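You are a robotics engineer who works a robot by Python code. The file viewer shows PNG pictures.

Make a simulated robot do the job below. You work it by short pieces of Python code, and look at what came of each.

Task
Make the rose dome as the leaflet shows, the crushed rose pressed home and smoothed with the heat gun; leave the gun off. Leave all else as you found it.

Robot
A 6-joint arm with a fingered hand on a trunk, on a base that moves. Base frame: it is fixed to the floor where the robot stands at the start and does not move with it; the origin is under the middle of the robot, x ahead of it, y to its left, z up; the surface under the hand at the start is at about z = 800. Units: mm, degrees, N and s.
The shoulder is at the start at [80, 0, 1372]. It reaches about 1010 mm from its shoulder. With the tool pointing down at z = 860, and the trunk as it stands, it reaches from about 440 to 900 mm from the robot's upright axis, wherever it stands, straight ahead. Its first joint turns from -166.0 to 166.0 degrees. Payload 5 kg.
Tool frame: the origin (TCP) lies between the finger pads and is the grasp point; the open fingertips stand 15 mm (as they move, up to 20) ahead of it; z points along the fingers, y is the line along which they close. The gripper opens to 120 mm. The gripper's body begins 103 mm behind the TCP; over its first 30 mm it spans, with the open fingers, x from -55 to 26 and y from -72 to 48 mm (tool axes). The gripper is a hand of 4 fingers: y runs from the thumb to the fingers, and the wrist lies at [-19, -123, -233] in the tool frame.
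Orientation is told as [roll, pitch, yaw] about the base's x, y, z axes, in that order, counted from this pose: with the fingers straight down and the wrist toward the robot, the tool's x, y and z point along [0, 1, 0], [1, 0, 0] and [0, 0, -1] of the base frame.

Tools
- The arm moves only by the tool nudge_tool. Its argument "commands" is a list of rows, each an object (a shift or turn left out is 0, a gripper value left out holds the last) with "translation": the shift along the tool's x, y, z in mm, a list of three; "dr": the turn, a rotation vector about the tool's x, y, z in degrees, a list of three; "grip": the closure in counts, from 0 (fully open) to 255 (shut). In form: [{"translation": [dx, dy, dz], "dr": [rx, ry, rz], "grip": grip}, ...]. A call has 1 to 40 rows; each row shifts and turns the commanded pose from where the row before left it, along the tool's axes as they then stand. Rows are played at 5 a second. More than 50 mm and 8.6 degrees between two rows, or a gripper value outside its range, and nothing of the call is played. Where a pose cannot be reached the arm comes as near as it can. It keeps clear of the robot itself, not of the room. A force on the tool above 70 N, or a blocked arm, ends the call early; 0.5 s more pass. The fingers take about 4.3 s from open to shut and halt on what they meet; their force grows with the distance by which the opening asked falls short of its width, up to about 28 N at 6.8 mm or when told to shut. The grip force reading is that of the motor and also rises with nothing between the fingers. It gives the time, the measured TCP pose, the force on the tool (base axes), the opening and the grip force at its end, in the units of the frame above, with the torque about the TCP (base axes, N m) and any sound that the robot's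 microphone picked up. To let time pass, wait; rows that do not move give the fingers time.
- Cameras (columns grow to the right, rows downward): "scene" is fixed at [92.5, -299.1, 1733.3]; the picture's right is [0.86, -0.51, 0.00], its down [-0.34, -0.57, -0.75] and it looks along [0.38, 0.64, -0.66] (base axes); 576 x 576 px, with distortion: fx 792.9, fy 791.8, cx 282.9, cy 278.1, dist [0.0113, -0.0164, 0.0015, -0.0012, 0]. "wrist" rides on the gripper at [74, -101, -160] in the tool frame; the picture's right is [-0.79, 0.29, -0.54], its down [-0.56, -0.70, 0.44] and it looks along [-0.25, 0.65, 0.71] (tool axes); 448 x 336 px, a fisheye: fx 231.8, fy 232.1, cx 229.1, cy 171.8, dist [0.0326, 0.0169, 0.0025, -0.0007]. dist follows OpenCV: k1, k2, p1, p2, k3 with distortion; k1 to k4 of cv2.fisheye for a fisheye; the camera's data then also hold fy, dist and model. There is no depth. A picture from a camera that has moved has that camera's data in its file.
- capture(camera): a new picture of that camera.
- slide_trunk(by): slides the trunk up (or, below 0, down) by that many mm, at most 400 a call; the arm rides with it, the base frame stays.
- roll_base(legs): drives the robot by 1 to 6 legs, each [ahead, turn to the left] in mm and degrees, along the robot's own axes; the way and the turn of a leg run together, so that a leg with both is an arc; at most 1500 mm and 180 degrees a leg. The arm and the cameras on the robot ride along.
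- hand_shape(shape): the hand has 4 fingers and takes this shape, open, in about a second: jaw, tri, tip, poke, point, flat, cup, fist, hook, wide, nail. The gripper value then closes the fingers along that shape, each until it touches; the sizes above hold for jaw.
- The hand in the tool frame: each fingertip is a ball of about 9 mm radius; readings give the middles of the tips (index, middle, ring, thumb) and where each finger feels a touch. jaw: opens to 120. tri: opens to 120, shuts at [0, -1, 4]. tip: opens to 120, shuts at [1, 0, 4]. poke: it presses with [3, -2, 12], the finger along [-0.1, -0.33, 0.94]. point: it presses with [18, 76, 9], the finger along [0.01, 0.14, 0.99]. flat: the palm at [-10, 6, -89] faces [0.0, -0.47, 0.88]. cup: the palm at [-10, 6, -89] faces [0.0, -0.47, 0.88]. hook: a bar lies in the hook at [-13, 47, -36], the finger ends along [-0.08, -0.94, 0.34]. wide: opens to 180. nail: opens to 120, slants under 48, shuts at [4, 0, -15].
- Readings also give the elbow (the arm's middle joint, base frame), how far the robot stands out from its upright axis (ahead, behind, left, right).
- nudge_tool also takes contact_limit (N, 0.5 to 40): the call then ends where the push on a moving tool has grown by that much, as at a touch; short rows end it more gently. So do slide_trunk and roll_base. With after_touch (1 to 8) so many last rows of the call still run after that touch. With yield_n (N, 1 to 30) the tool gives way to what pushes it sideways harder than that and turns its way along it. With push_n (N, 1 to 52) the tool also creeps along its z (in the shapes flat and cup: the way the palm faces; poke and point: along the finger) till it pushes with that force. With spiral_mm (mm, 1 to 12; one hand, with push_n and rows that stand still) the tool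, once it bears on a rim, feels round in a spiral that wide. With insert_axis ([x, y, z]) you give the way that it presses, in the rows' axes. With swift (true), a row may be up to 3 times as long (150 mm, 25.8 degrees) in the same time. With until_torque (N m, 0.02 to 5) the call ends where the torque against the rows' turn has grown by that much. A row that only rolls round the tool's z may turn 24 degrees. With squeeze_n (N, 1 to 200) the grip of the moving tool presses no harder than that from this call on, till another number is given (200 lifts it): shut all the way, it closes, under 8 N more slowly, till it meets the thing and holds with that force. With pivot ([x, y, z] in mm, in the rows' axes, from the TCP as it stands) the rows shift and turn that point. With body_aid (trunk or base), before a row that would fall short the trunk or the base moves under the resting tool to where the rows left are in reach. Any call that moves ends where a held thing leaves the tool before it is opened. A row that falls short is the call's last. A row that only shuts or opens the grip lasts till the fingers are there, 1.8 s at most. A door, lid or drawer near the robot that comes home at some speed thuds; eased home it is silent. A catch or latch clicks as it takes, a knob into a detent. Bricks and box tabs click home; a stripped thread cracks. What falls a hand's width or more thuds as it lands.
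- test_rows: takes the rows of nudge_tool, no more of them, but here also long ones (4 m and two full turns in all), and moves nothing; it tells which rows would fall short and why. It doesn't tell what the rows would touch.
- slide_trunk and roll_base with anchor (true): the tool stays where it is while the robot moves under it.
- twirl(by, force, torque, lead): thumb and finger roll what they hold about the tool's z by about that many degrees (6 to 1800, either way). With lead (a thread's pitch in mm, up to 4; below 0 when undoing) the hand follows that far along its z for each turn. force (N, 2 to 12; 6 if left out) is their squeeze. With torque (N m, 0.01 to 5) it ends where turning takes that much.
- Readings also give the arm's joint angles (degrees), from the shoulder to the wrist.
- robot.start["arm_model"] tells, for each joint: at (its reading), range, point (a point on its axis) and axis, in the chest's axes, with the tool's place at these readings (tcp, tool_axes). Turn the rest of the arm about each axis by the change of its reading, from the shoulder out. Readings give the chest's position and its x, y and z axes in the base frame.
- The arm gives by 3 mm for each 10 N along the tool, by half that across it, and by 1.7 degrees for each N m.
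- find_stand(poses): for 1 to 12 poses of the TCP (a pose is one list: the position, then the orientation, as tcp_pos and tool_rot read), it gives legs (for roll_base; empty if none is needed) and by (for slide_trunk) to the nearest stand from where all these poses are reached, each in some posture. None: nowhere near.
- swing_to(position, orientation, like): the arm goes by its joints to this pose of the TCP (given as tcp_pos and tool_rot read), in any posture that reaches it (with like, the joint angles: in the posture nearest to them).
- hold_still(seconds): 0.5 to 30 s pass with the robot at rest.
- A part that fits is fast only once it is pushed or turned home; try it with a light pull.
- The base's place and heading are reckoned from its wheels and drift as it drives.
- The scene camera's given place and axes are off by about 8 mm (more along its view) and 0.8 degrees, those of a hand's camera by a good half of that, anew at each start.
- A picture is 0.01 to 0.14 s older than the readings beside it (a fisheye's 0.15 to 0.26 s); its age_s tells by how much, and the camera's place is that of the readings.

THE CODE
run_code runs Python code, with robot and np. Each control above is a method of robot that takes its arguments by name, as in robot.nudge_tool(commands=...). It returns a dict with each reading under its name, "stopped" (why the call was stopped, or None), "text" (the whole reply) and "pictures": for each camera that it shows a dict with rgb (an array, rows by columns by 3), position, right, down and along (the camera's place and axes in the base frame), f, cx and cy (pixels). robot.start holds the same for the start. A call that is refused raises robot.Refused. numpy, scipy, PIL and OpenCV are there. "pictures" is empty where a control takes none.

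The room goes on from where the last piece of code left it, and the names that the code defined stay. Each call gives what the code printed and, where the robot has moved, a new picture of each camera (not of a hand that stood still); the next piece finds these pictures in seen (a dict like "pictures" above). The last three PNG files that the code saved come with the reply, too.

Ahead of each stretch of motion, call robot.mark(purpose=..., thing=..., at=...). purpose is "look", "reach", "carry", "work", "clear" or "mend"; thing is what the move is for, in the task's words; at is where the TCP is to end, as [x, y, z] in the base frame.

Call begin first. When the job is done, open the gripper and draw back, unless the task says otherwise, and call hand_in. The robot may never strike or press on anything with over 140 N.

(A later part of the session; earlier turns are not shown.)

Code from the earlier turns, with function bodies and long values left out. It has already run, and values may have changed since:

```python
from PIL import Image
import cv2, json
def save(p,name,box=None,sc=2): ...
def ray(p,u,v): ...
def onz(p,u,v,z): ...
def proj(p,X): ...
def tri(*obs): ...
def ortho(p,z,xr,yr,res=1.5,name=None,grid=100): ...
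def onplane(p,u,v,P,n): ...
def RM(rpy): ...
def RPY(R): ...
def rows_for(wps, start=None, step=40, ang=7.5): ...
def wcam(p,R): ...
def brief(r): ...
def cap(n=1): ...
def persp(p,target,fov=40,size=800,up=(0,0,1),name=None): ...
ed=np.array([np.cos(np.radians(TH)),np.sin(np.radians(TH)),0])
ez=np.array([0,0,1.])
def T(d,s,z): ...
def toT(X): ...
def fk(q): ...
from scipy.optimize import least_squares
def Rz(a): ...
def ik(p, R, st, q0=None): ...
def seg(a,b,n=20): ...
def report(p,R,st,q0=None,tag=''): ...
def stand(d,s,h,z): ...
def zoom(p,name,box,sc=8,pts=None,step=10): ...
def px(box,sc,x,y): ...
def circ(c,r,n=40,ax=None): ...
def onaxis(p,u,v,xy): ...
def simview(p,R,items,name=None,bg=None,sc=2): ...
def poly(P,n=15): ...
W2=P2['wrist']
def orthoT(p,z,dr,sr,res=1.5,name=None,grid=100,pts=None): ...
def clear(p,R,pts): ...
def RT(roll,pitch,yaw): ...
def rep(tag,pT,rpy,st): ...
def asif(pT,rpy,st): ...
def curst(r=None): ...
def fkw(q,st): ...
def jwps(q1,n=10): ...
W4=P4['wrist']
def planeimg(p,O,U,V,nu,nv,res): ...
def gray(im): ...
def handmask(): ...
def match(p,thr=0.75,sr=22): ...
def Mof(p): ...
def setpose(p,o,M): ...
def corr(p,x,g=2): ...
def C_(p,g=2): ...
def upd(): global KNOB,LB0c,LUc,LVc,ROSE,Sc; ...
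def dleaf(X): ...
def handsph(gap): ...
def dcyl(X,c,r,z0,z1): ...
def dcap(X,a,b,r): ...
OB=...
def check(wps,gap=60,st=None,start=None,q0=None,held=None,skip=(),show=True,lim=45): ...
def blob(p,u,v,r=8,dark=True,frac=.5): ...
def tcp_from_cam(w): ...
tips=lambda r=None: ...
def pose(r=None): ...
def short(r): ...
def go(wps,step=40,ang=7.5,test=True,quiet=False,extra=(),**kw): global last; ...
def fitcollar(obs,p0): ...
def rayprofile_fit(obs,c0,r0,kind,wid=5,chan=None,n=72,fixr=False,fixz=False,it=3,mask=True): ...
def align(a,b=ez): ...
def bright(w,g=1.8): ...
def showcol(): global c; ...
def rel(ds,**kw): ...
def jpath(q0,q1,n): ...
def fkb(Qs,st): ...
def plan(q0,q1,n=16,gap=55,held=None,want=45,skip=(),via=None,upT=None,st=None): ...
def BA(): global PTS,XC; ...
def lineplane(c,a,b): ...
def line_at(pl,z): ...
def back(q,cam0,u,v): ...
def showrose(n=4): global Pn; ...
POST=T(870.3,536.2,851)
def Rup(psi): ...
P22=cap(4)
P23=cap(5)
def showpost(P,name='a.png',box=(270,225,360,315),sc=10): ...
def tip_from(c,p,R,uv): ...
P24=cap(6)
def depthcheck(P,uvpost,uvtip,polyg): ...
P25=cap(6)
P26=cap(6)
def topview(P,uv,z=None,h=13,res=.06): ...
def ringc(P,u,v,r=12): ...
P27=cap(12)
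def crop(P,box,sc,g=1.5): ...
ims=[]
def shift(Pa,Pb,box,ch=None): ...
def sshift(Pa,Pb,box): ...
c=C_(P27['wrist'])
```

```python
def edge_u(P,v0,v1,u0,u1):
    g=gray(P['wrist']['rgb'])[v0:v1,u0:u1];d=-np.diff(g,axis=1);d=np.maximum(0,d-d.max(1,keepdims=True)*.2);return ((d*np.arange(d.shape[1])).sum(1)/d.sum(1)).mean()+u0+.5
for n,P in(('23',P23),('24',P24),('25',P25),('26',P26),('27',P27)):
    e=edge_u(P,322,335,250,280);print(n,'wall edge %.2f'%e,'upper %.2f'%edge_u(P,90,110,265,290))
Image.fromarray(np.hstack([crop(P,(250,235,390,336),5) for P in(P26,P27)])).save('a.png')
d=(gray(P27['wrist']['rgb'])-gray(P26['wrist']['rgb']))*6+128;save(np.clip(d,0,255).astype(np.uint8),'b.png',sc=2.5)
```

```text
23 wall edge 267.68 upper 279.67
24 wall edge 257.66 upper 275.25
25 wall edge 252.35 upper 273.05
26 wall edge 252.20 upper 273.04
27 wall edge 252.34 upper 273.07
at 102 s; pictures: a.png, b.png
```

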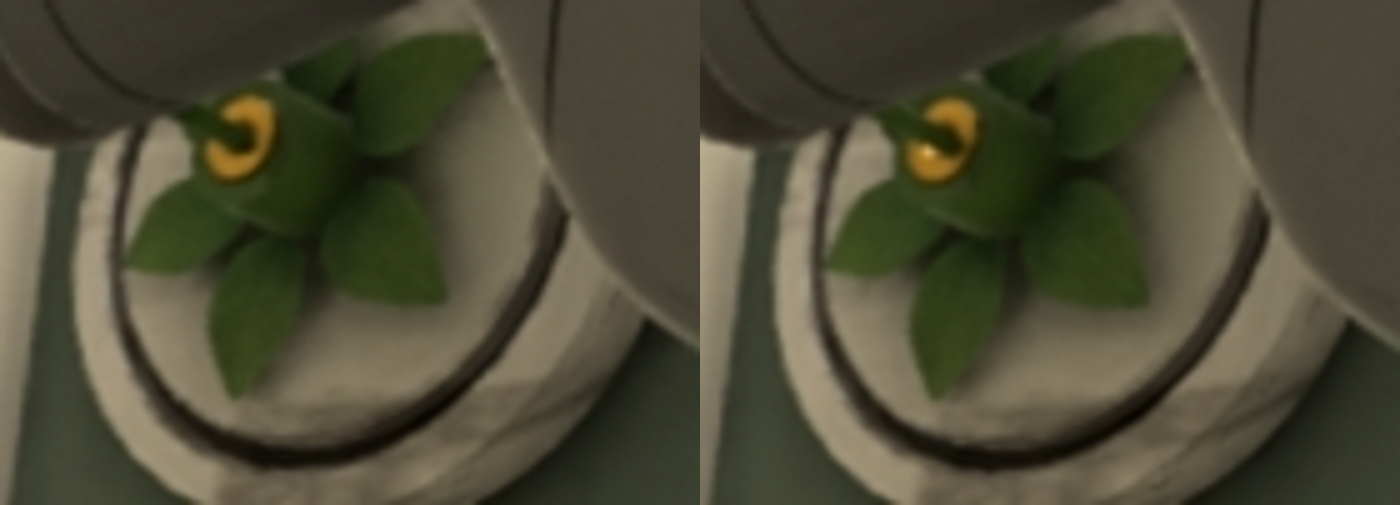

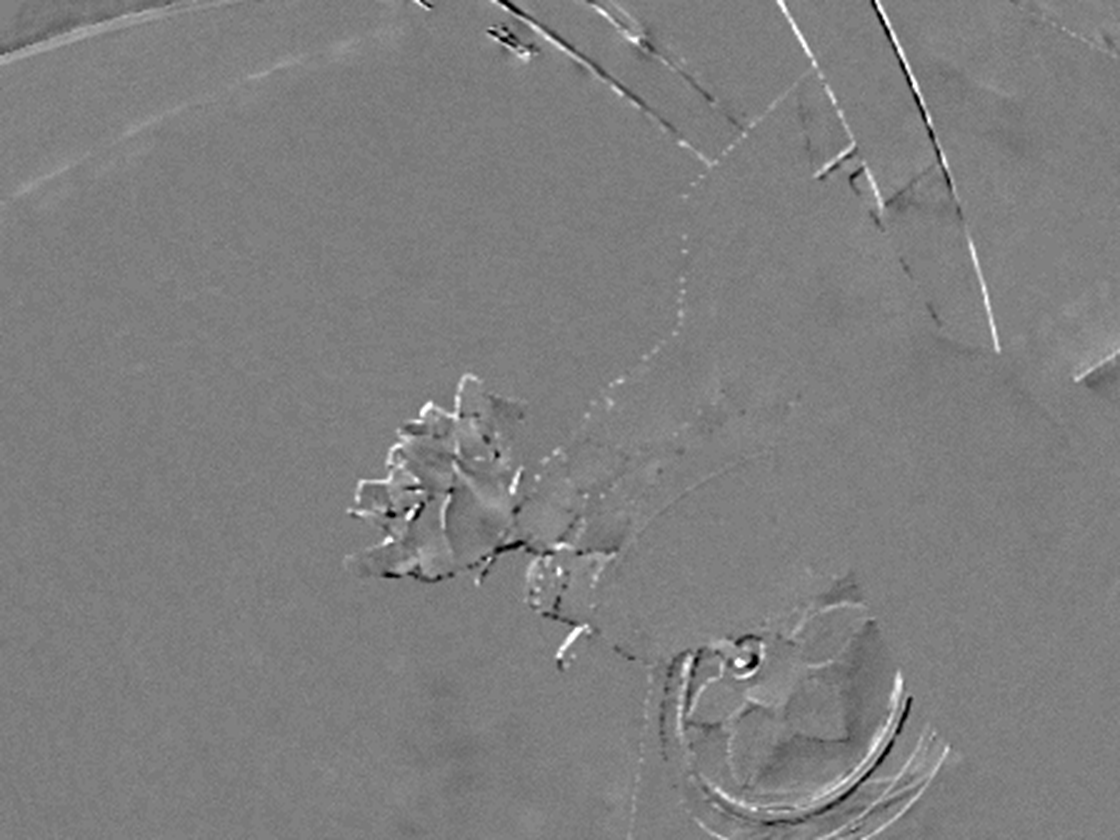

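```python
r=rel([T(0.3,-0.2,1.2),T(2.7,-1.7,0),T(0,0,0),T(0,0,-9)],step=1.6,contact_limit=3)
P28=cap(8)
def showtip(Ps):
    ims=[]
    for P in Ps:
        im=crop(P,(275,245,312,278),12)
        for u in range(280,312,5):
            for v in range(250,278,5):cv2.circle(im,(int((u+.5-275)*12),int((v+.5-245)*12)),2 if (u,v)==(300,265) else 1,(255,0,0),-1)
        ims.append(im)
    Image.fromarray(np.hstack(ims)).save('a.png')
showtip([P27,P28]);print('bloom',shift(P23,P28,(135,145,212,235)),'leaf',shift(P23,P28,(218,254,236,272)))
```

```text
time_s: 104.4 | tcp_pos: [730.1, 712.5, 943.7] | tool_rot: [88.5, 3.6, -82.8] | force: [-1.1, 0.3, -0.6] | wrist_torque: [0.04, -0.02, 0.01] | finger_gap: 0.0 | grip_force: 8.2 | fingertips: [[11.4, 8.2, 5.4], [-11.0, 10.8, 3.8], [-33.3, -4.0, -77.7], [0.6, -11.6, 4.3]] | touch: [[13.6, 2.7, 4.7], [-11.9, 4.2, 4.4], -, [1.2, -3.0, 4.0]] | joint angles: [-8.2, 37.5, 0.0, 42.8, 91.6, 78.2, 11.2]
  T [871.39 530.23 941.9 ] [ 88.36   3.69 -95.94]
bloom [-0.45 -0.08] leaf [-0.73 -0.21]
at 104 s; pictures: scene, wrist, a.png
```

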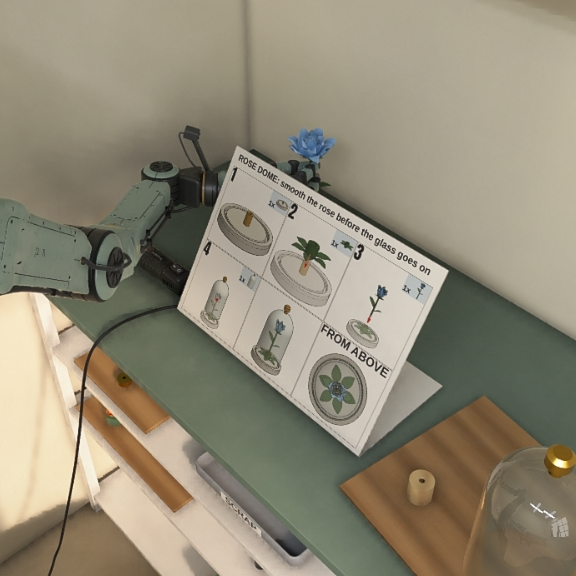

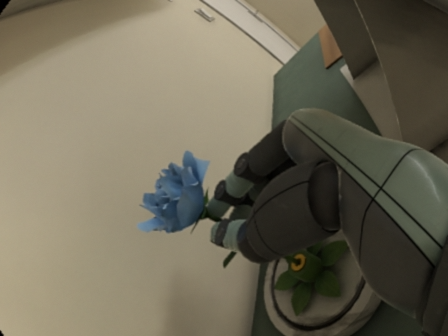

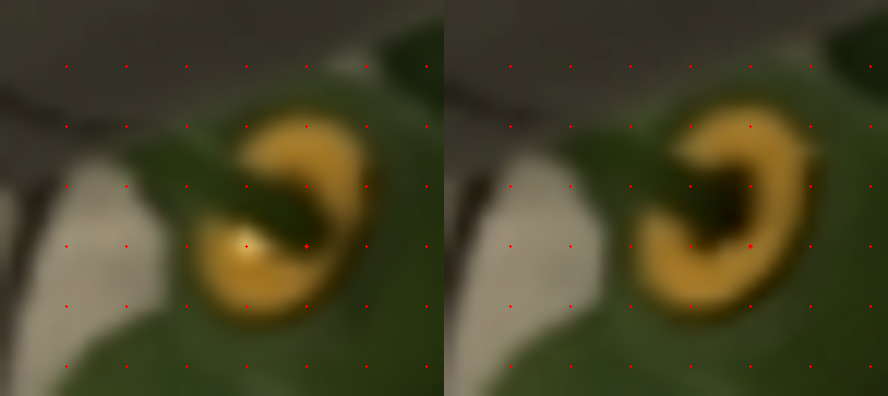

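```python
r=rel([T(0,0.3,-26)],step=2.2,contact_limit=5)
P29=cap(6);showtip([P28,P29]);print('bloom',shift(P23,P29,(135,145,212,235)),'leaf',shift(P23,P29,(218,254,236,272)))
```

```text
time_s: 107.2 | tcp_pos: [729.0, 713.5, 923.7] | tool_rot: [88.3, 3.6, -82.9] | force: [-2.8, 0.8, 0.5] | wrist_torque: [0.0, -0.03, 0.02] | finger_gap: 0.8 | grip_force: 12.0 | fingertips: [[11.4, 8.2, 5.4], [-12.4, 10.2, 3.8], [-33.3, -4.0, -77.7], [-0.9, -11.0, 2.5]] | touch: [[12.0, 0.6, 4.4], [-11.8, 2.9, 4.3], -, [1.2, -3.6, 3.7]] | joint angles: [-8.2, 39.3, 0.0, 36.0, 90.5, 78.1, 16.1] | heard: snap | stopped in row 11: the force on the tool changed by as much as was asked; the commanded pose now lies on the row's line, as far along as the tool got
  T [869.07 531.9  922.79] [ 88.28   3.68 -96.04]
bloom [-0.19  0.2 ] leaf [-1.74  1.07]
at 107 s; pictures: scene, wrist, a.png
```

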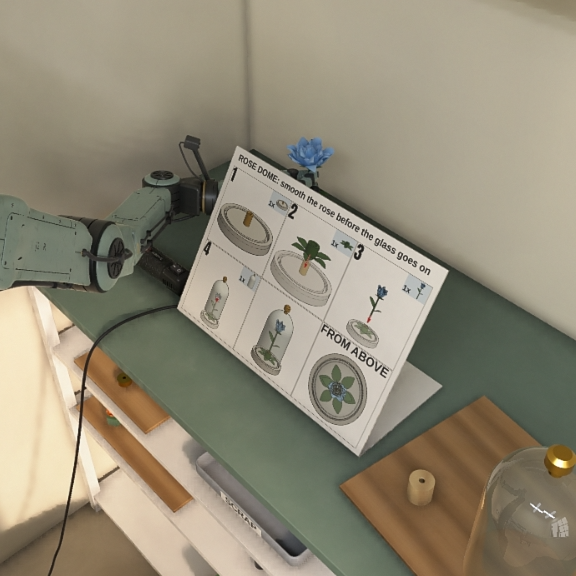

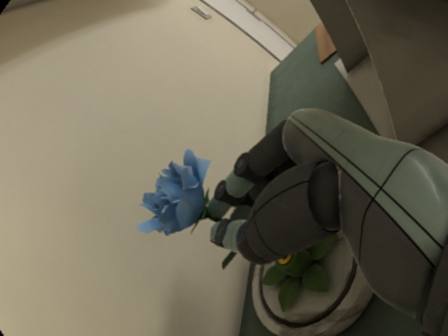

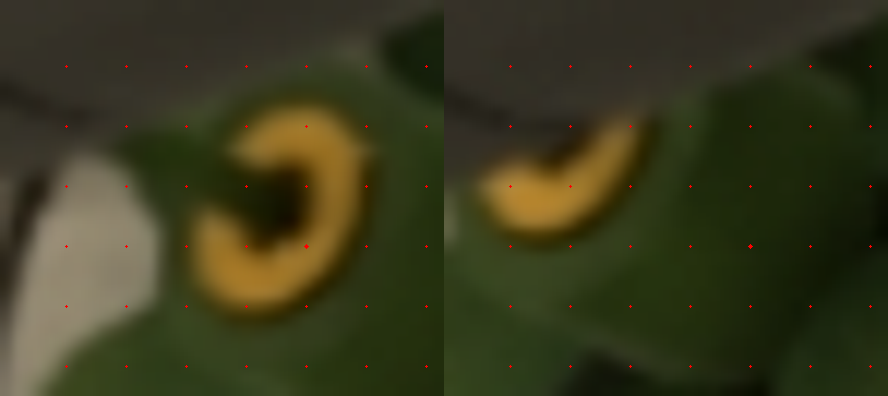

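```python
r=rel([T(-1,0.3,1),T(0,0,2.5)],step=1,contact_limit=2.5,extra=[{},{},{}])
P30=cap(6);showtip([P29,P30]);print('bloom in hand',shift(P29,P30,(135,145,212,235)),'base in hand',shift(P29,P30,(262,280,340,330)),'bloom in scene',sshift(P29,P30,(283,133,338,165)),'cam in scene',sshift(P29,P30,(180,132,202,152)))
```

```text
time_s: 108.6 | tcp_pos: [728.2, 715.4, 923.1] | tool_rot: [88.4, 3.6, -82.9] | force: [-2.5, 1.7, -0.4] | wrist_torque: [-0.02, 0.0, -0.04] | finger_gap: 0.8 | grip_force: 12.1 | fingertips: [[11.6, 6.7, 5.0], [-12.4, 10.2, 3.8], [-33.3, -4.0, -77.7], [-0.9, -11.0, 2.5]] | touch: [[11.8, 0.6, 3.8], [-12.2, 3.1, 3.0], -, [1.0, -4.2, 3.9]] | joint angles: [-8.3, 39.1, 0.0, 36.4, 90.6, 78.3, 16.0] | stopped in row 5: the force on the tool changed by as much as was asked; the commanded pose now lies on the row's line, as far along as the tool got
  T [867.75 532.16 922.08] [ 88.21   3.64 -95.92]
bloom in hand [0.31 0.61] base in hand [-0.9 -0.7] bloom in scene [-1.17  0.14] cam in scene [-0.59  0.07]
at 109 s; pictures: scene, wrist, a.png
```

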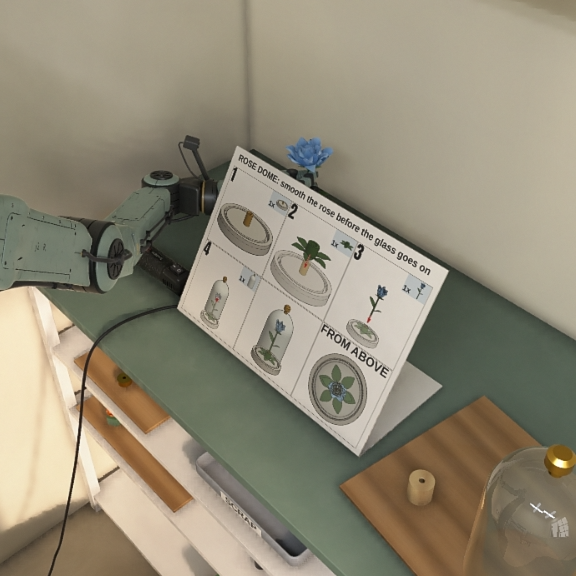

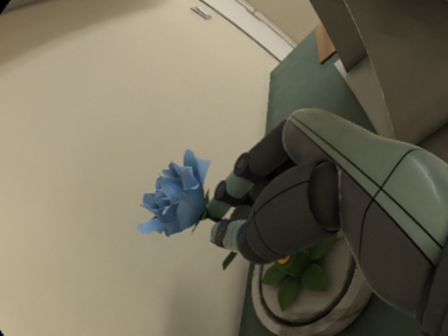

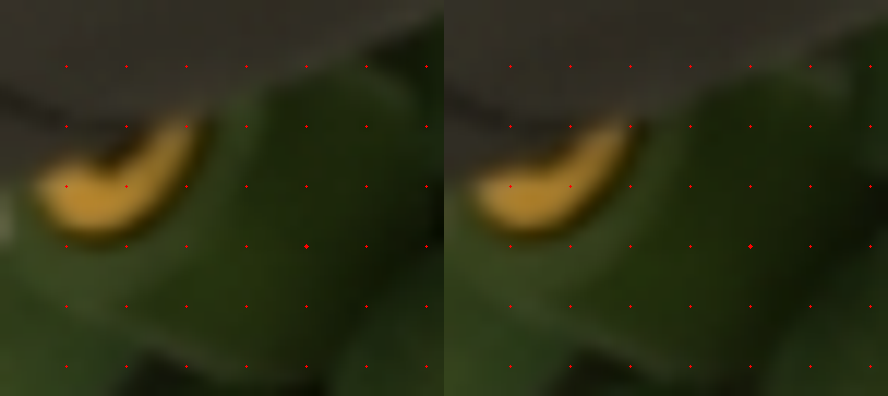

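```python
p,R=pose();ROSE=T(870,536,823)
OB['bloom']=lambda X:np.minimum(np.minimum(dcyl(X,ROSE,44,ROSE[2]+138,ROSE[2]+175),dcyl(X,ROSE,22,ROSE[2]+122,ROSE[2]+150)),dcyl(X,ROSE,35,ROSE[2]+50,ROSE[2]+92))
W2c,W4c=C_(W2,0),C_(W4,1)
print('nozzle',[toT(v) if i==0 else v for i,v in enumerate(tri((Sc,104.5,227),(W2c,178,103)))],'O',[toT(v) if i==0 else v for i,v in enumerate(tri((Sc,179,269.7),(W2c,185.5,162.5)))],'I',[toT(v) if i==0 else v for i,v in enumerate(tri((Sc,174,266),(W2c,185.8,157.7)))])
A1=p-22*R[:,2]+T(0,3,1);A2=p-52*R[:,2]+T(0,22,8)
qA=check([(A1,R),(A2,R)],gap=30)
st=curst();Rs=RT(-25,0,0);SWapp=T(585,585,950)
q1,e,_=ik(SWapp,Rs,st);print(q1,e)
J=plan(qA,q1,n=20,gap=40,via=[-10,25,0,100,60,20,0],want=35);check(J,start=(A2,R),q0=qA,gap=40,lim=50)
rows=rows_for([(A1,R),(A2,R)]+J,step=48,ang=8.4);print(len(rows),robot.test_rows(commands=rows_for([(A1,R),(A2,R)]+J,step=100,ang=16))['text'])
```

```text
nozzle [array([566.82, 769.62, 839.  ]), [3.8, 3.8]] O [array([593.62, 574.98, 836.9 ]), [2.6, 2.6]] I [array([595.36, 591.51, 834.3 ]), [2.1, 2.1]]
[846. 537. 924.] q [-10.  35.  45.  92.  80.  12.] err 0 {'gun': (26, 'fore'), 'bloom': (-9, 'finger')}
[816. 559. 932.] q [-14.  32.  51.  93.  84.   8.] err 0 {'gun': (24, 'fore'), 'bloom': (-6, 'finger')}
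[ -20.98   21.18    0.    111.93  -47.12 -112.93   13.05] 2.689757736445337e-13
[800. 591. 947.] q [-16.  28.  60.  93.  80.   7.] err 0 {'gun': (27, 'fore'), 'bloom': (12, 'finger')}
[786. 613. 958.] q [-18.  24.  66.  90.  74.   6.] err 0 {'leaflet': (47, 'finger'), 'gun': (33, 'fore'), 'bloom': (25, 'finger')}
[774. 630. 966.] q [-18.  19.  71.  86.  67.   5.] err 0 {'leaflet': (46, 'finger'), 'gun': (34, 'fore'), 'bloom': (45, 'finger')}
[762. 644. 971.] q [-17.  15.  75.  80.  58.   5.] err 0 {'leaflet': (45, 'finger'), 'gun': (35, 'fore')}
[750. 657. 974.] q [-15.  12.  79.  73.  49.   4.] err 0 {'leaflet': (45, 'finger'), 'gun': (35, 'flange')}
[738. 669. 976.] q [-13.   8.  82.  66.  39.   3.] err 0 {'leaflet': (47, 'palm'), 'table': (48, 'fore'), 'gun': (35, 'flange')}
[726. 680. 976.] q [-10.   6.  86.  57.  29.   3.] err 0 {'leaflet': (40, 'palm'), 'table': (49, 'fore'), 'gun': (39, 'flange')}
[715. 689. 975.] q [-7.  4. 90. 49. 18.  3.] err 0 {'leaflet': (36, 'palm'), 'gun': (47, 'flange')}
[706. 696. 972.] q [-5.  3. 94. 40.  8.  3.] err 0 {'leaflet': (34, 'palm')}
[699. 698. 967.] q [-3.  2. 99. 32. -3.  3.] err 0 {'leaflet': (34, 'palm')}
[693. 696. 962.] q [ -2.   2. 104.  23. -15.   3.] err 0 {'leaflet': (37, 'palm')}
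[687. 692. 957.] q [ -2.   3. 108.  15. -26.   4.] err 0 {'leaflet': (43, 'palm')}
[681. 684. 952.] q [ -3.   4. 112.   7. -37.   5.] err 0 {}
[673. 675. 947.] q [ -5.   5. 115.  -2. -49.   6.] err 0 {}
[665. 663. 944.] q [ -8.   7. 117.  -9. -60.   7.] err 0 {}
[654. 650. 942.] q [-11.  10. 118. -17. -72.   8.] err 0 {}
[641. 635. 941.] q [-14.  12. 118. -25. -82.   9.] err 0 {}
[625. 619. 942.] q [-17.  15. 117. -32. -93.  10.] err 0 {}
[607. 602. 945.] q [ -19.   18.  115.  -40. -103.   12.] err 0 {'leaflet': (35, 'finger')}
[585. 585. 950.] q [ -21.   21.  112.  -47. -113.   13.] err 0 {'leaflet': (28, 'finger')}
40 every row is in reach
fingertips at the last pose, as now bent (base frame): [[447.0, 711.0, 943.0], [455.0, 691.0, 954.0], [437.0, 703.0, 1036.0], [432.0, 698.0, 949.0]]
at 109 s; pictures: scene, wrist
```

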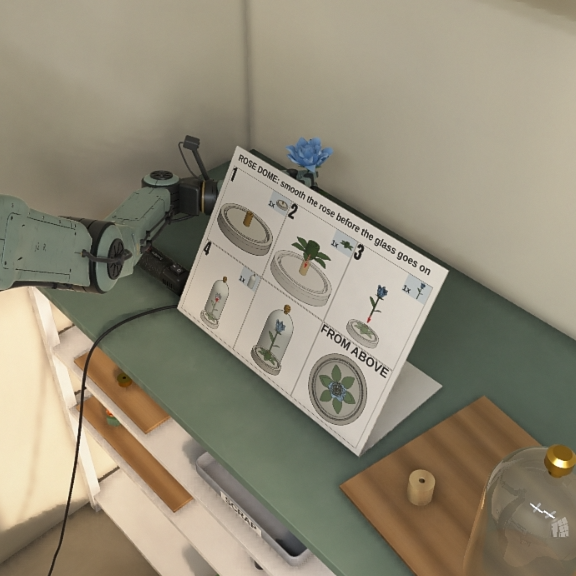

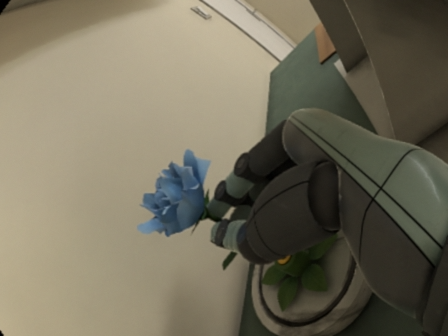

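```python
GA,GB=T(598,545,822),T(567,765,835)
A1=p-28*R[:,2]+T(0,3,0.5);A2=p-56*R[:,2]+T(0,18,7);A3=T(795,600,940)
robot.mark(purpose='clear',thing='crushed rose',at=(A3+[0,0,110]).tolist())
last=robot.nudge_tool(commands=[{'grip':195}]);short(last)
r=go([(A1,R),(A2,R),(A3,R)],step=18)
P31=cap(6)
last=robot.slide_trunk(by=115);short(last)
P32=cap(6)
save(P31['wrist'],'a.png',sc=2.2);save(P32['wrist'],'b.png',sc=2.2);zoom(P32['scene'],'c.png',(275,120,345,190),10)
```

```text
time_s: 110.2 | tcp_pos: [731.3, 712.2, 923.1] | tool_rot: [88.3, 3.6, -83.0] | force: [0.6, 0.1, 0.2] | mean force: [-1.07, 0.35, 0.08] | wrist_torque: [-0.02, 0.02, -0.02] | finger_gap: 28.0 | grip_force: 0.0 | fingertips: [[12.5, 23.0, 4.8], [-10.2, 22.7, 4.1], [-33.6, -8.7, -66.0], [-1.2, -24.5, 4.0]] | joint angles: [-8.2, 39.2, 0.0, 36.3, 90.6, 78.2, 16.1]
  T [869.73 531.95 923.41] [ 88.18   3.69 -95.91]
time_s: 111.9 | tcp_pos: [642.2, 763.9, 938.9] | tool_rot: [88.4, 3.6, -82.9] | force: [-0.3, 0.0, -0.1] | wrist_torque: [-0.04, -0.03, 0.0] | finger_gap: 28.1 | grip_force: 0.0 | fingertips: [[12.5, 23.0, 4.8], [-10.2, 22.7, 4.1], [-33.6, -8.7, -66.0], [-0.1, -24.0, 3.8]] | joint angles: [-17.9, 34.8, 0.0, 47.3, 93.2, 87.9, 9.7]
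  T [794.99 601.36 939.59] [ 88.27   3.67 -96.  ]
time_s: 113.8 | tcp_pos: [643.2, 763.9, 1053.6] | tool_rot: [88.3, 3.6, -82.8] | force: [-0.1, 0.4, 0.0] | wrist_torque: [0.02, 0.03, 0.01] | finger_gap: 28.1 | grip_force: 0.0 | fingertips: [[12.5, 23.0, 4.8], [-10.2, 22.7, 4.1], [-33.6, -8.7, -66.0], [-0.1, -24.0, 3.8]] | joint angles: [-17.8, 34.8, 0.0, 47.2, 93.2, 87.8, 9.8]
  T [ 796.37  600.46 1053.94] [ 88.36   3.67 -95.98]
at 114 s; pictures: scene, wrist, a.png, b.png, c.png
```

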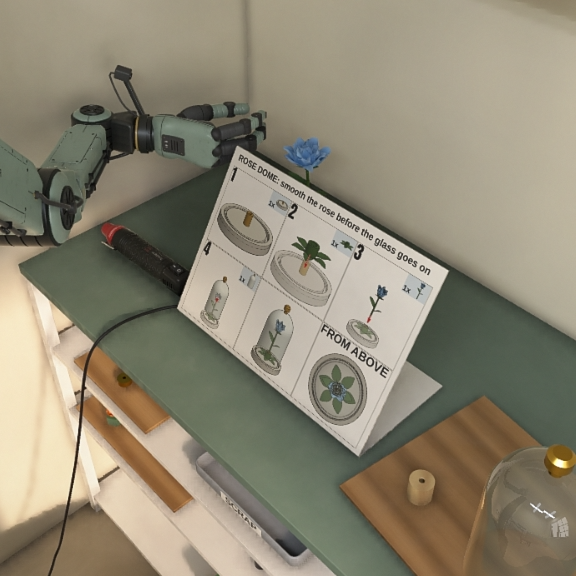

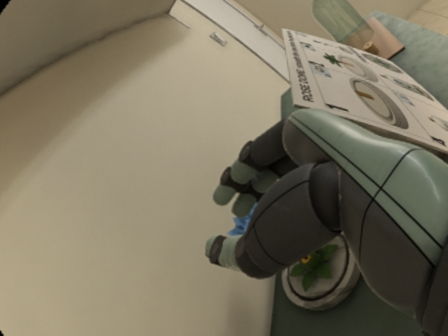

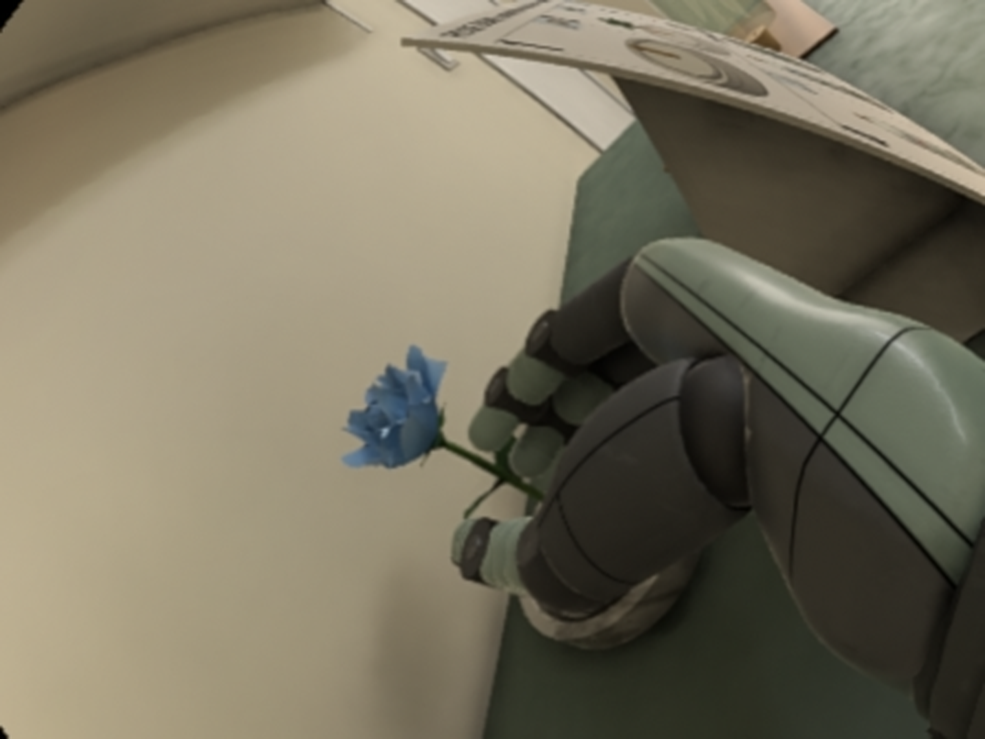

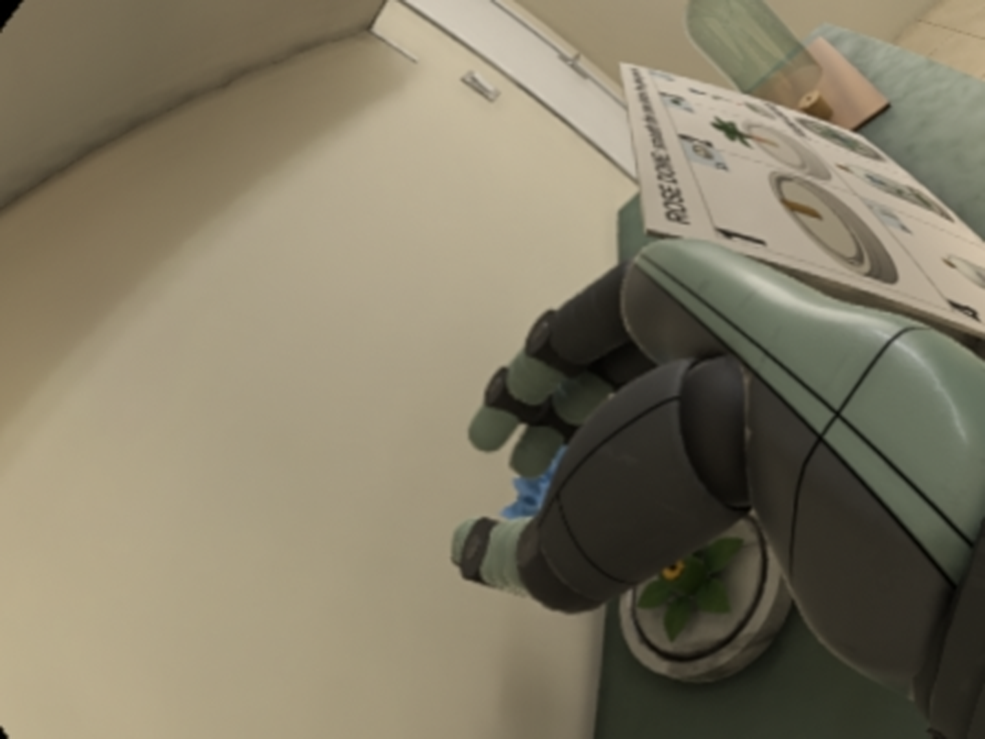

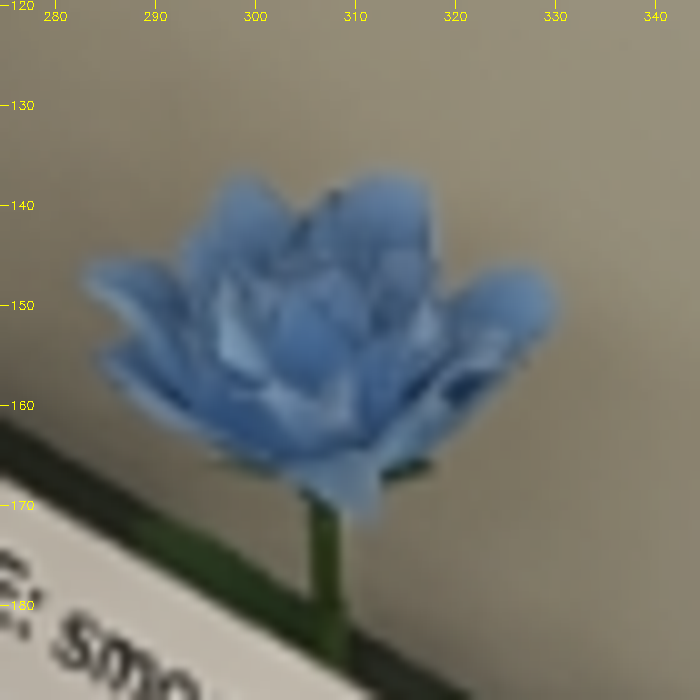

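```python
st=curst();Rs=RT(-18,0,0);SWapp=T(590,610,945)
q0=np.array(last['joint angles']);q1,e,_=ik(SWapp,Rs,st);print(q1,e)
J=plan(q0,q1,n=18,gap=40,via=[-10,10,0,90,35,0,10],want=45);check(J,gap=40,lim=50)
robot.mark(purpose='reach',thing='switch of the heat gun',at=T(595,585,865).tolist())
r=go(J,step=48,ang=8.4)
last=robot.hand_shape(shape='poke');short(last)
P33=cap(8)
save(P33['wrist'],'a.png',sc=2.5);q=persp(bright(C_(P33['wrist']),1.8),T(585,640,830),62,1000,up=ed,name='b.png')
```

```text
[-20.4   13.84   0.   101.62 -38.17 -97.45  30.69] 3.1768587214165475e-13
[ 790.  625. 1049.] q [-19.  29.  51.  85.  79.  11.] err 0 {'leaflet': (34, 'finger'), 'wallL': (29, 'fore'), 'bloom': (36, 'finger')}
[ 781.  644. 1043.] q [-18.  24.  55.  77.  70.  11.] err 0 {'leaflet': (43, 'finger'), 'bloom': (47, 'finger')}
[ 772.  659. 1036.] q [-16.  19.  59.  69.  60.  12.] err 0 {'leaflet': (49, 'finger')}
[ 763.  672. 1029.] q [-14.  15.  63.  62.  50.  13.] err 0 {}
[ 753.  683. 1021.] q [-12.  12.  68.  54.  40.  14.] err 0 {}
[ 743.  693. 1014.] q [-9.  9. 72. 46. 30. 14.] err 0 {'leaflet': (48, 'palm')}
[ 733.  701. 1005.] q [-7.  7. 76. 38. 19. 15.] err 0 {'leaflet': (45, 'palm')}
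[723. 707. 997.] q [-5.  6. 81. 31.  9. 16.] err 0 {'leaflet': (45, 'palm')}
[714. 708. 987.] q [-3.  5. 86. 23. -2. 17.] err 0 {'leaflet': (44, 'palm')}
[705. 706. 978.] q [ -3.   4.  91.  16. -13.  18.] err 0 {'leaflet': (46, 'palm')}
[696. 701. 969.] q [ -3.   4.  95.   8. -24.  20.] err 0 {'leaflet': (49, 'palm')}
[686. 693. 960.] q [ -4.   5.  99.   1. -35.  21.] err 0 {}
[675. 683. 953.] q [ -6.   6. 101.  -6. -46.  23.] err 0 {}
[662. 672. 948.] q [ -9.   7. 103. -12. -57.  24.] err 0 {}
[647. 658. 944.] q [-12.   8. 104. -19. -67.  26.] err 0 {}
[631. 643. 942.] q [-15.  10. 104. -25. -78.  27.] err 0 {}
[612. 627. 942.] q [-18.  12. 103. -32. -88.  29.] err 0 {}
[590. 610. 945.] q [-20.  14. 102. -38. -97.  31.] err 0 {'leaflet': (42, 'finger')}
time_s: 121.5 | tcp_pos: [437.3, 726.5, 948.0] | tool_rot: [-18.0, 0.3, 12.8] | force: [-0.1, 0.2, 0.0] | wrist_torque: [0.03, 0.0, 0.01] | finger_gap: 28.1 | grip_force: 0.0 | fingertips: [[12.5, 23.0, 4.8], [-10.2, 22.7, 4.1], [-33.6, -8.7, -66.0], [-0.1, -24.0, 3.8]] | joint angles: [-20.2, 14.1, 0.0, 101.8, -38.0, -97.9, 30.4]
  T [589.72 609.38 948.38] [-18.08   0.1   -0.22]
time_s: 123.1 | tcp_pos: [436.9, 726.2, 947.7] | tool_rot: [-18.1, 0.3, 12.9] | force: [-0.2, -0.5, 0.1] | wrist_torque: [-0.02, 0.02, 0.0] | finger_gap: 0.2 | grip_force: 0.1 | fingertips: [[2.4, 8.0, 5.8], [-11.9, -3.8, -53.9], [-33.1, -9.6, -61.3], [12.9, 0.9, -46.4]] | joint angles: [-20.2, 14.1, 0.0, 101.8, -38.0, -98.0, 30.3]
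  T [589.21 609.26 948.16] [-18.13   0.17  -0.13]
at 123 s; pictures: scene, wrist, a.png, b.png
```

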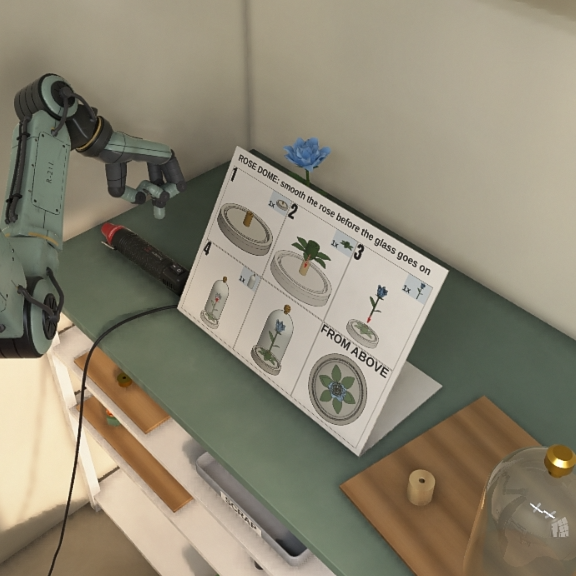

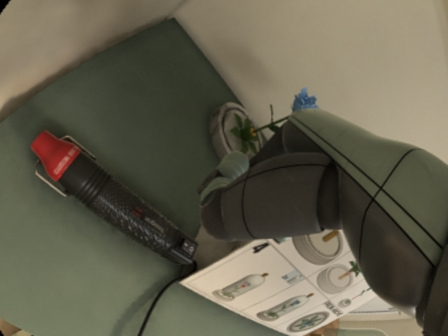

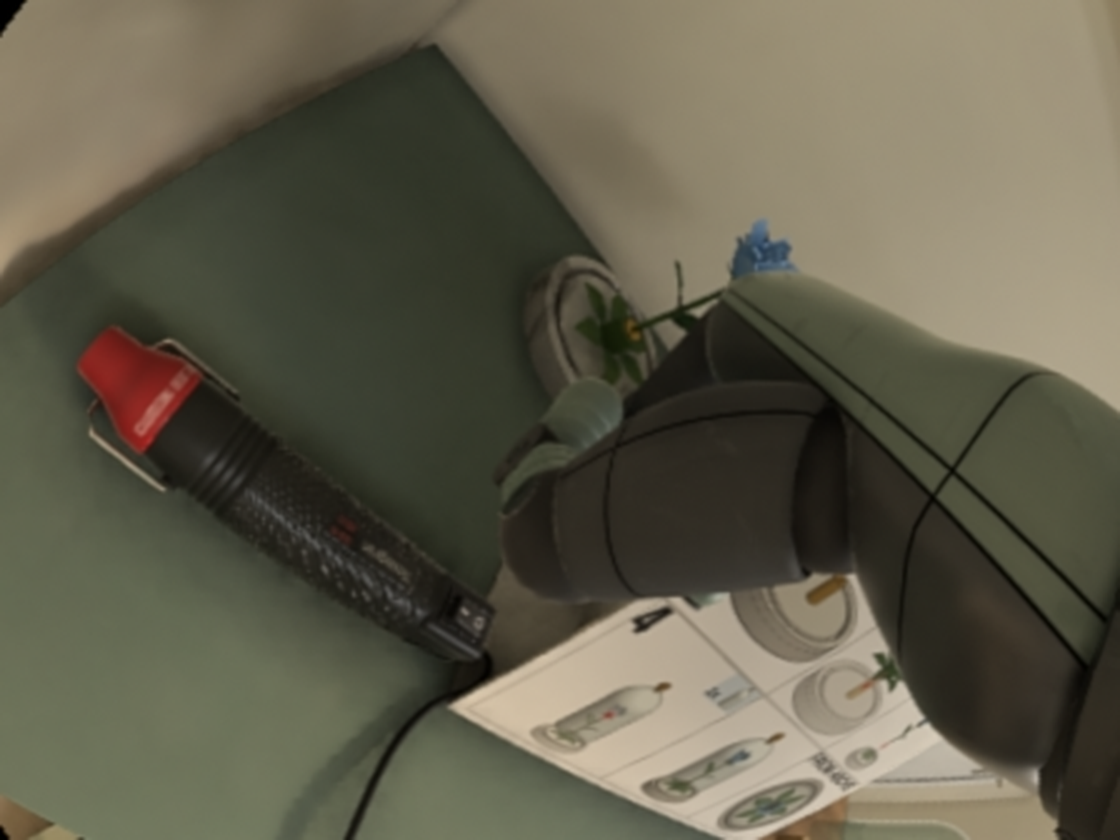

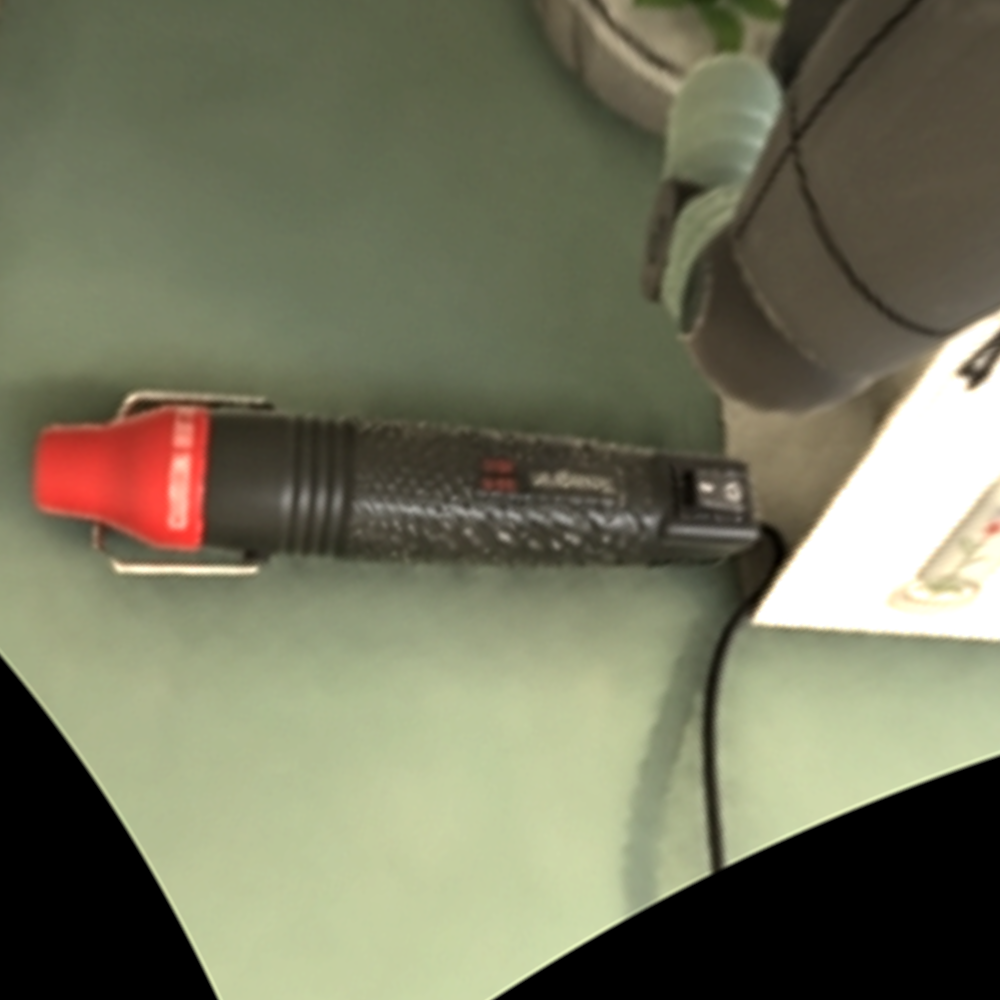

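```python
W33c=C_(P33['wrist']);S33=C_(P33['scene']);L33=last
zoom(bright(W33c,2),'a.png',(155,220,215,285),15,step=5)
zoom(bright(S33,1.6),'b.png',(90,190,200,315),8,pts=tips()[:1],step=10)
zoom(bright(W33c,1.5),'c.png',(20,120,120,210),10,step=10)
print(proj(Sc,tips()[:1]))
```

```text
[[160.81 212.42]]
at 123 s; pictures: a.png, b.png, c.png
```

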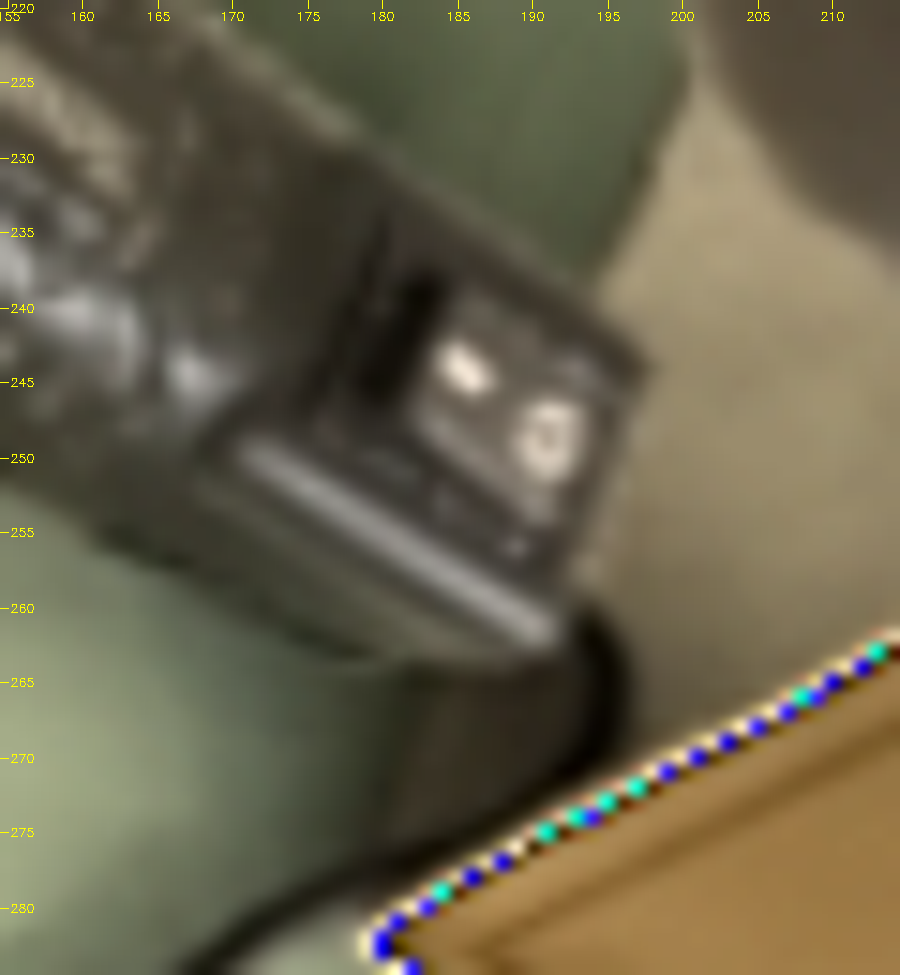

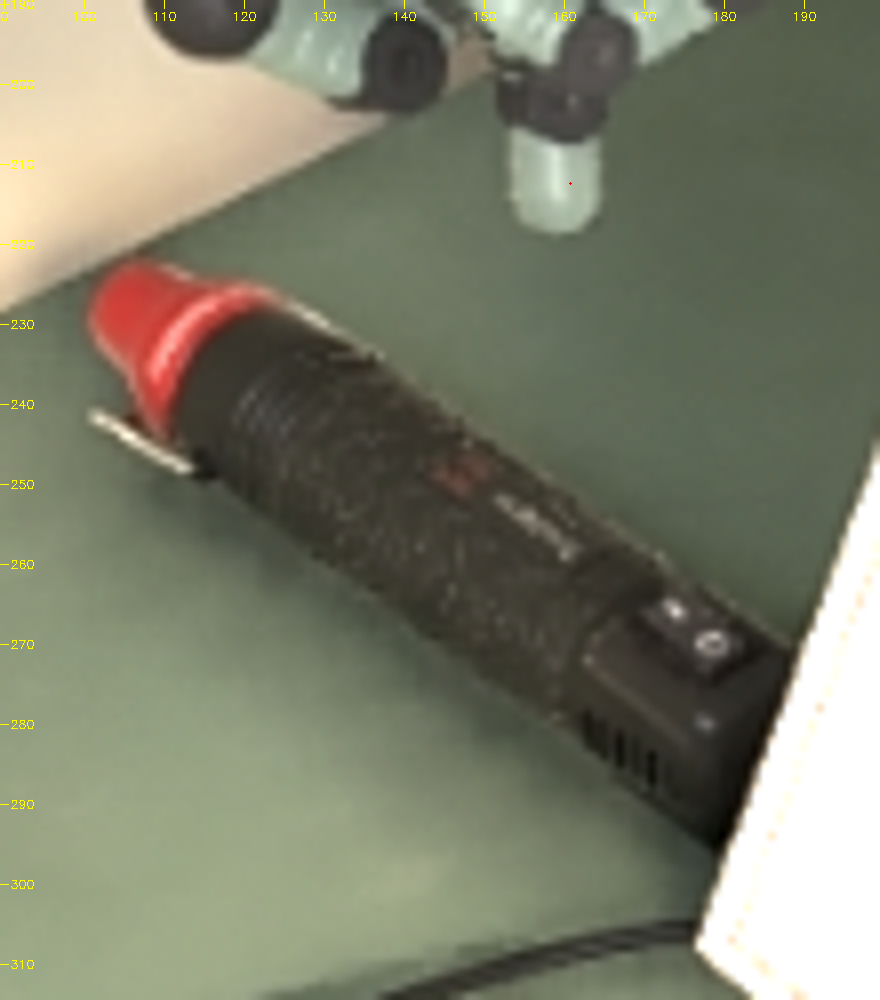

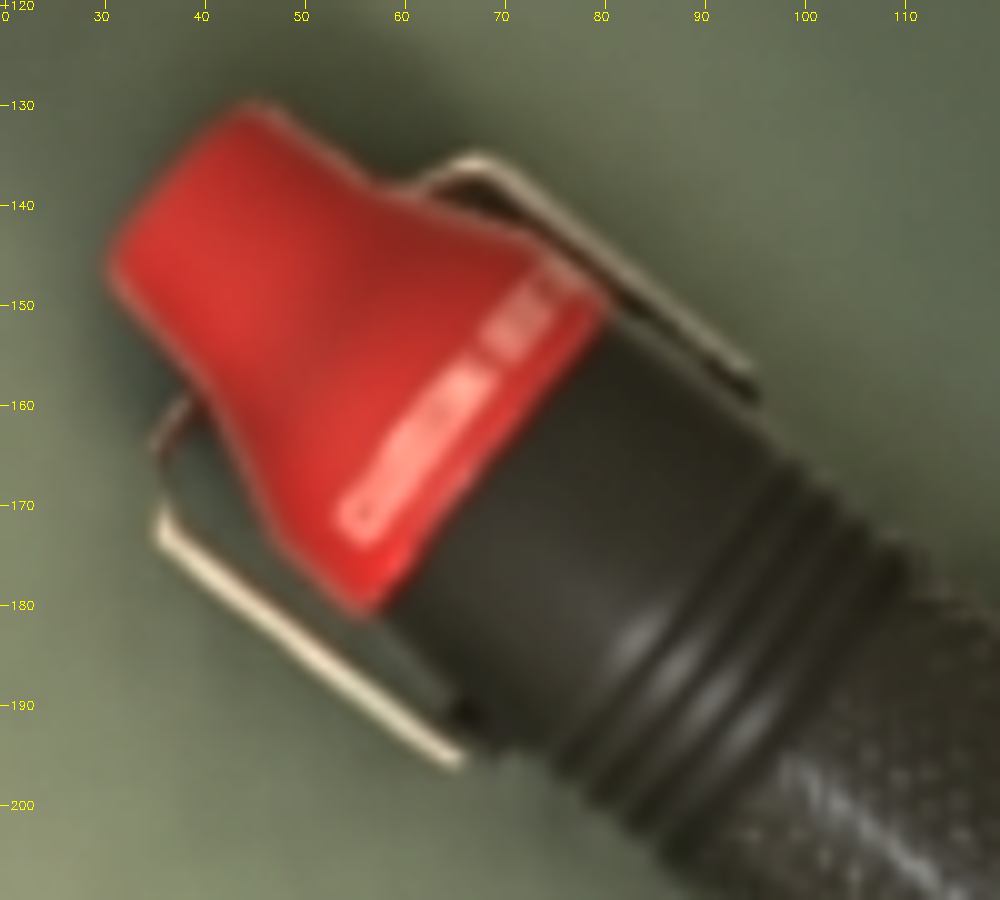

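```python
def bright(w,g=1.8): d=dict(w);d['rgb']=np.clip(w['rgb'].astype(float)*g,0,255).astype(np.uint8);return d
bs=np.array([1.8,-0.5]);GP={}
for n,(a,b) in dict(I=((173.7,265.6),(185.6,244)),O=((178.5,269.8),(191,248.7)),c1=((177.5,279.7),(190.5,261.5)),c0=((163,271.8),(171,249.5)),red=((147,248.7),(137.3,212.3)),noz=((105,227),(37.5,138)),foot0=((101.3,241.3),(36,172.5)),foot1=((113,248),(65.3,195.7)),foot2=((130.5,230.3),(94.3,156.3)),lbl=((176.5,308),(178.7,282.3))).items():
    X,e=tri((Sc,*(a+bs)),(W33c,*b));GP[n]=X;print(n,toT(X),e)
# body silhouettes
def fitcyl(obs,a,b,r):
    def f(x):
        A=T(x[0],600,x[1]);B=T(x[2],720,x[3]);u=(B-A)/np.linalg.norm(B-A);out=[]
        for c,uv in obs:
            o,d=ray(c,*uv);n=np.cross(d,u);out.append(abs((o-A)@n)/np.linalg.norm(n)-x[4])
        return out
    s_=least_squares(f,[a[0],a[1],b[0],b[1],r]);print(s_.x,np.round(s_.fun,1));return s_.x
x=fitcyl([(W33c,(88,156.5)),(W33c,(61,184)),(W33c,(172,224)),(W33c,(158,254)),(Sc,(151,244.5)+bs),(Sc,(140,266.3)+bs),(Sc,(120,252)+bs),(Sc,(139,236.5)+bs),(Sc,(155,277)+bs),(Sc,(164,254.5)+bs)],(590,822),(572,830),21)
GA,GB=T(x[0],600,x[1]),T(x[2],720,x[3]);gu=(GB-GA)/np.linalg.norm(GB-GA);print(toT(gu))
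zoom(bright(W33c,1.6),'a.png',(20,115,220,290),5,pts=np.vstack([circ(GA+gu*k,x[4],30,gu) for k in(0,60,120)]+[GP['I'],GP['O'],GP['noz']]),step=20)
```

```text
I [590.04 573.24 851.9 ] [0.5, 0.5]
O [590.71 560.98 849.4 ] [0.2, 0.2]
c1 [578.52 548.59 842.2 ] [0.4, 0.4]
c0 [574.9  583.28 841.7 ] [2.2, 2.2]
red [585.19 646.38 848.5 ] [0.3, 0.3]
noz [579.4  778.84 825.4 ] [0.5, 0.5]
foot0 [554.21 755.39 818.1 ] [0.1, 0.1]
foot1 [555.3  716.35 824.8 ] [0.0, 0.0]
foot2 [601.5  720.51 840.8 ] [2.6, 2.6]
lbl [555.23 526.24 805.7 ] [0.4, 0.4]
[590.19 823.14 585.14 821.12  21.43] [-0.4 -0.3 -0.1 -0.   0.8  0.1  0.4  0.3 -0.2 -0.6]
[-0.04  1.   -0.02]
at 123 s; pictures: a.png
```

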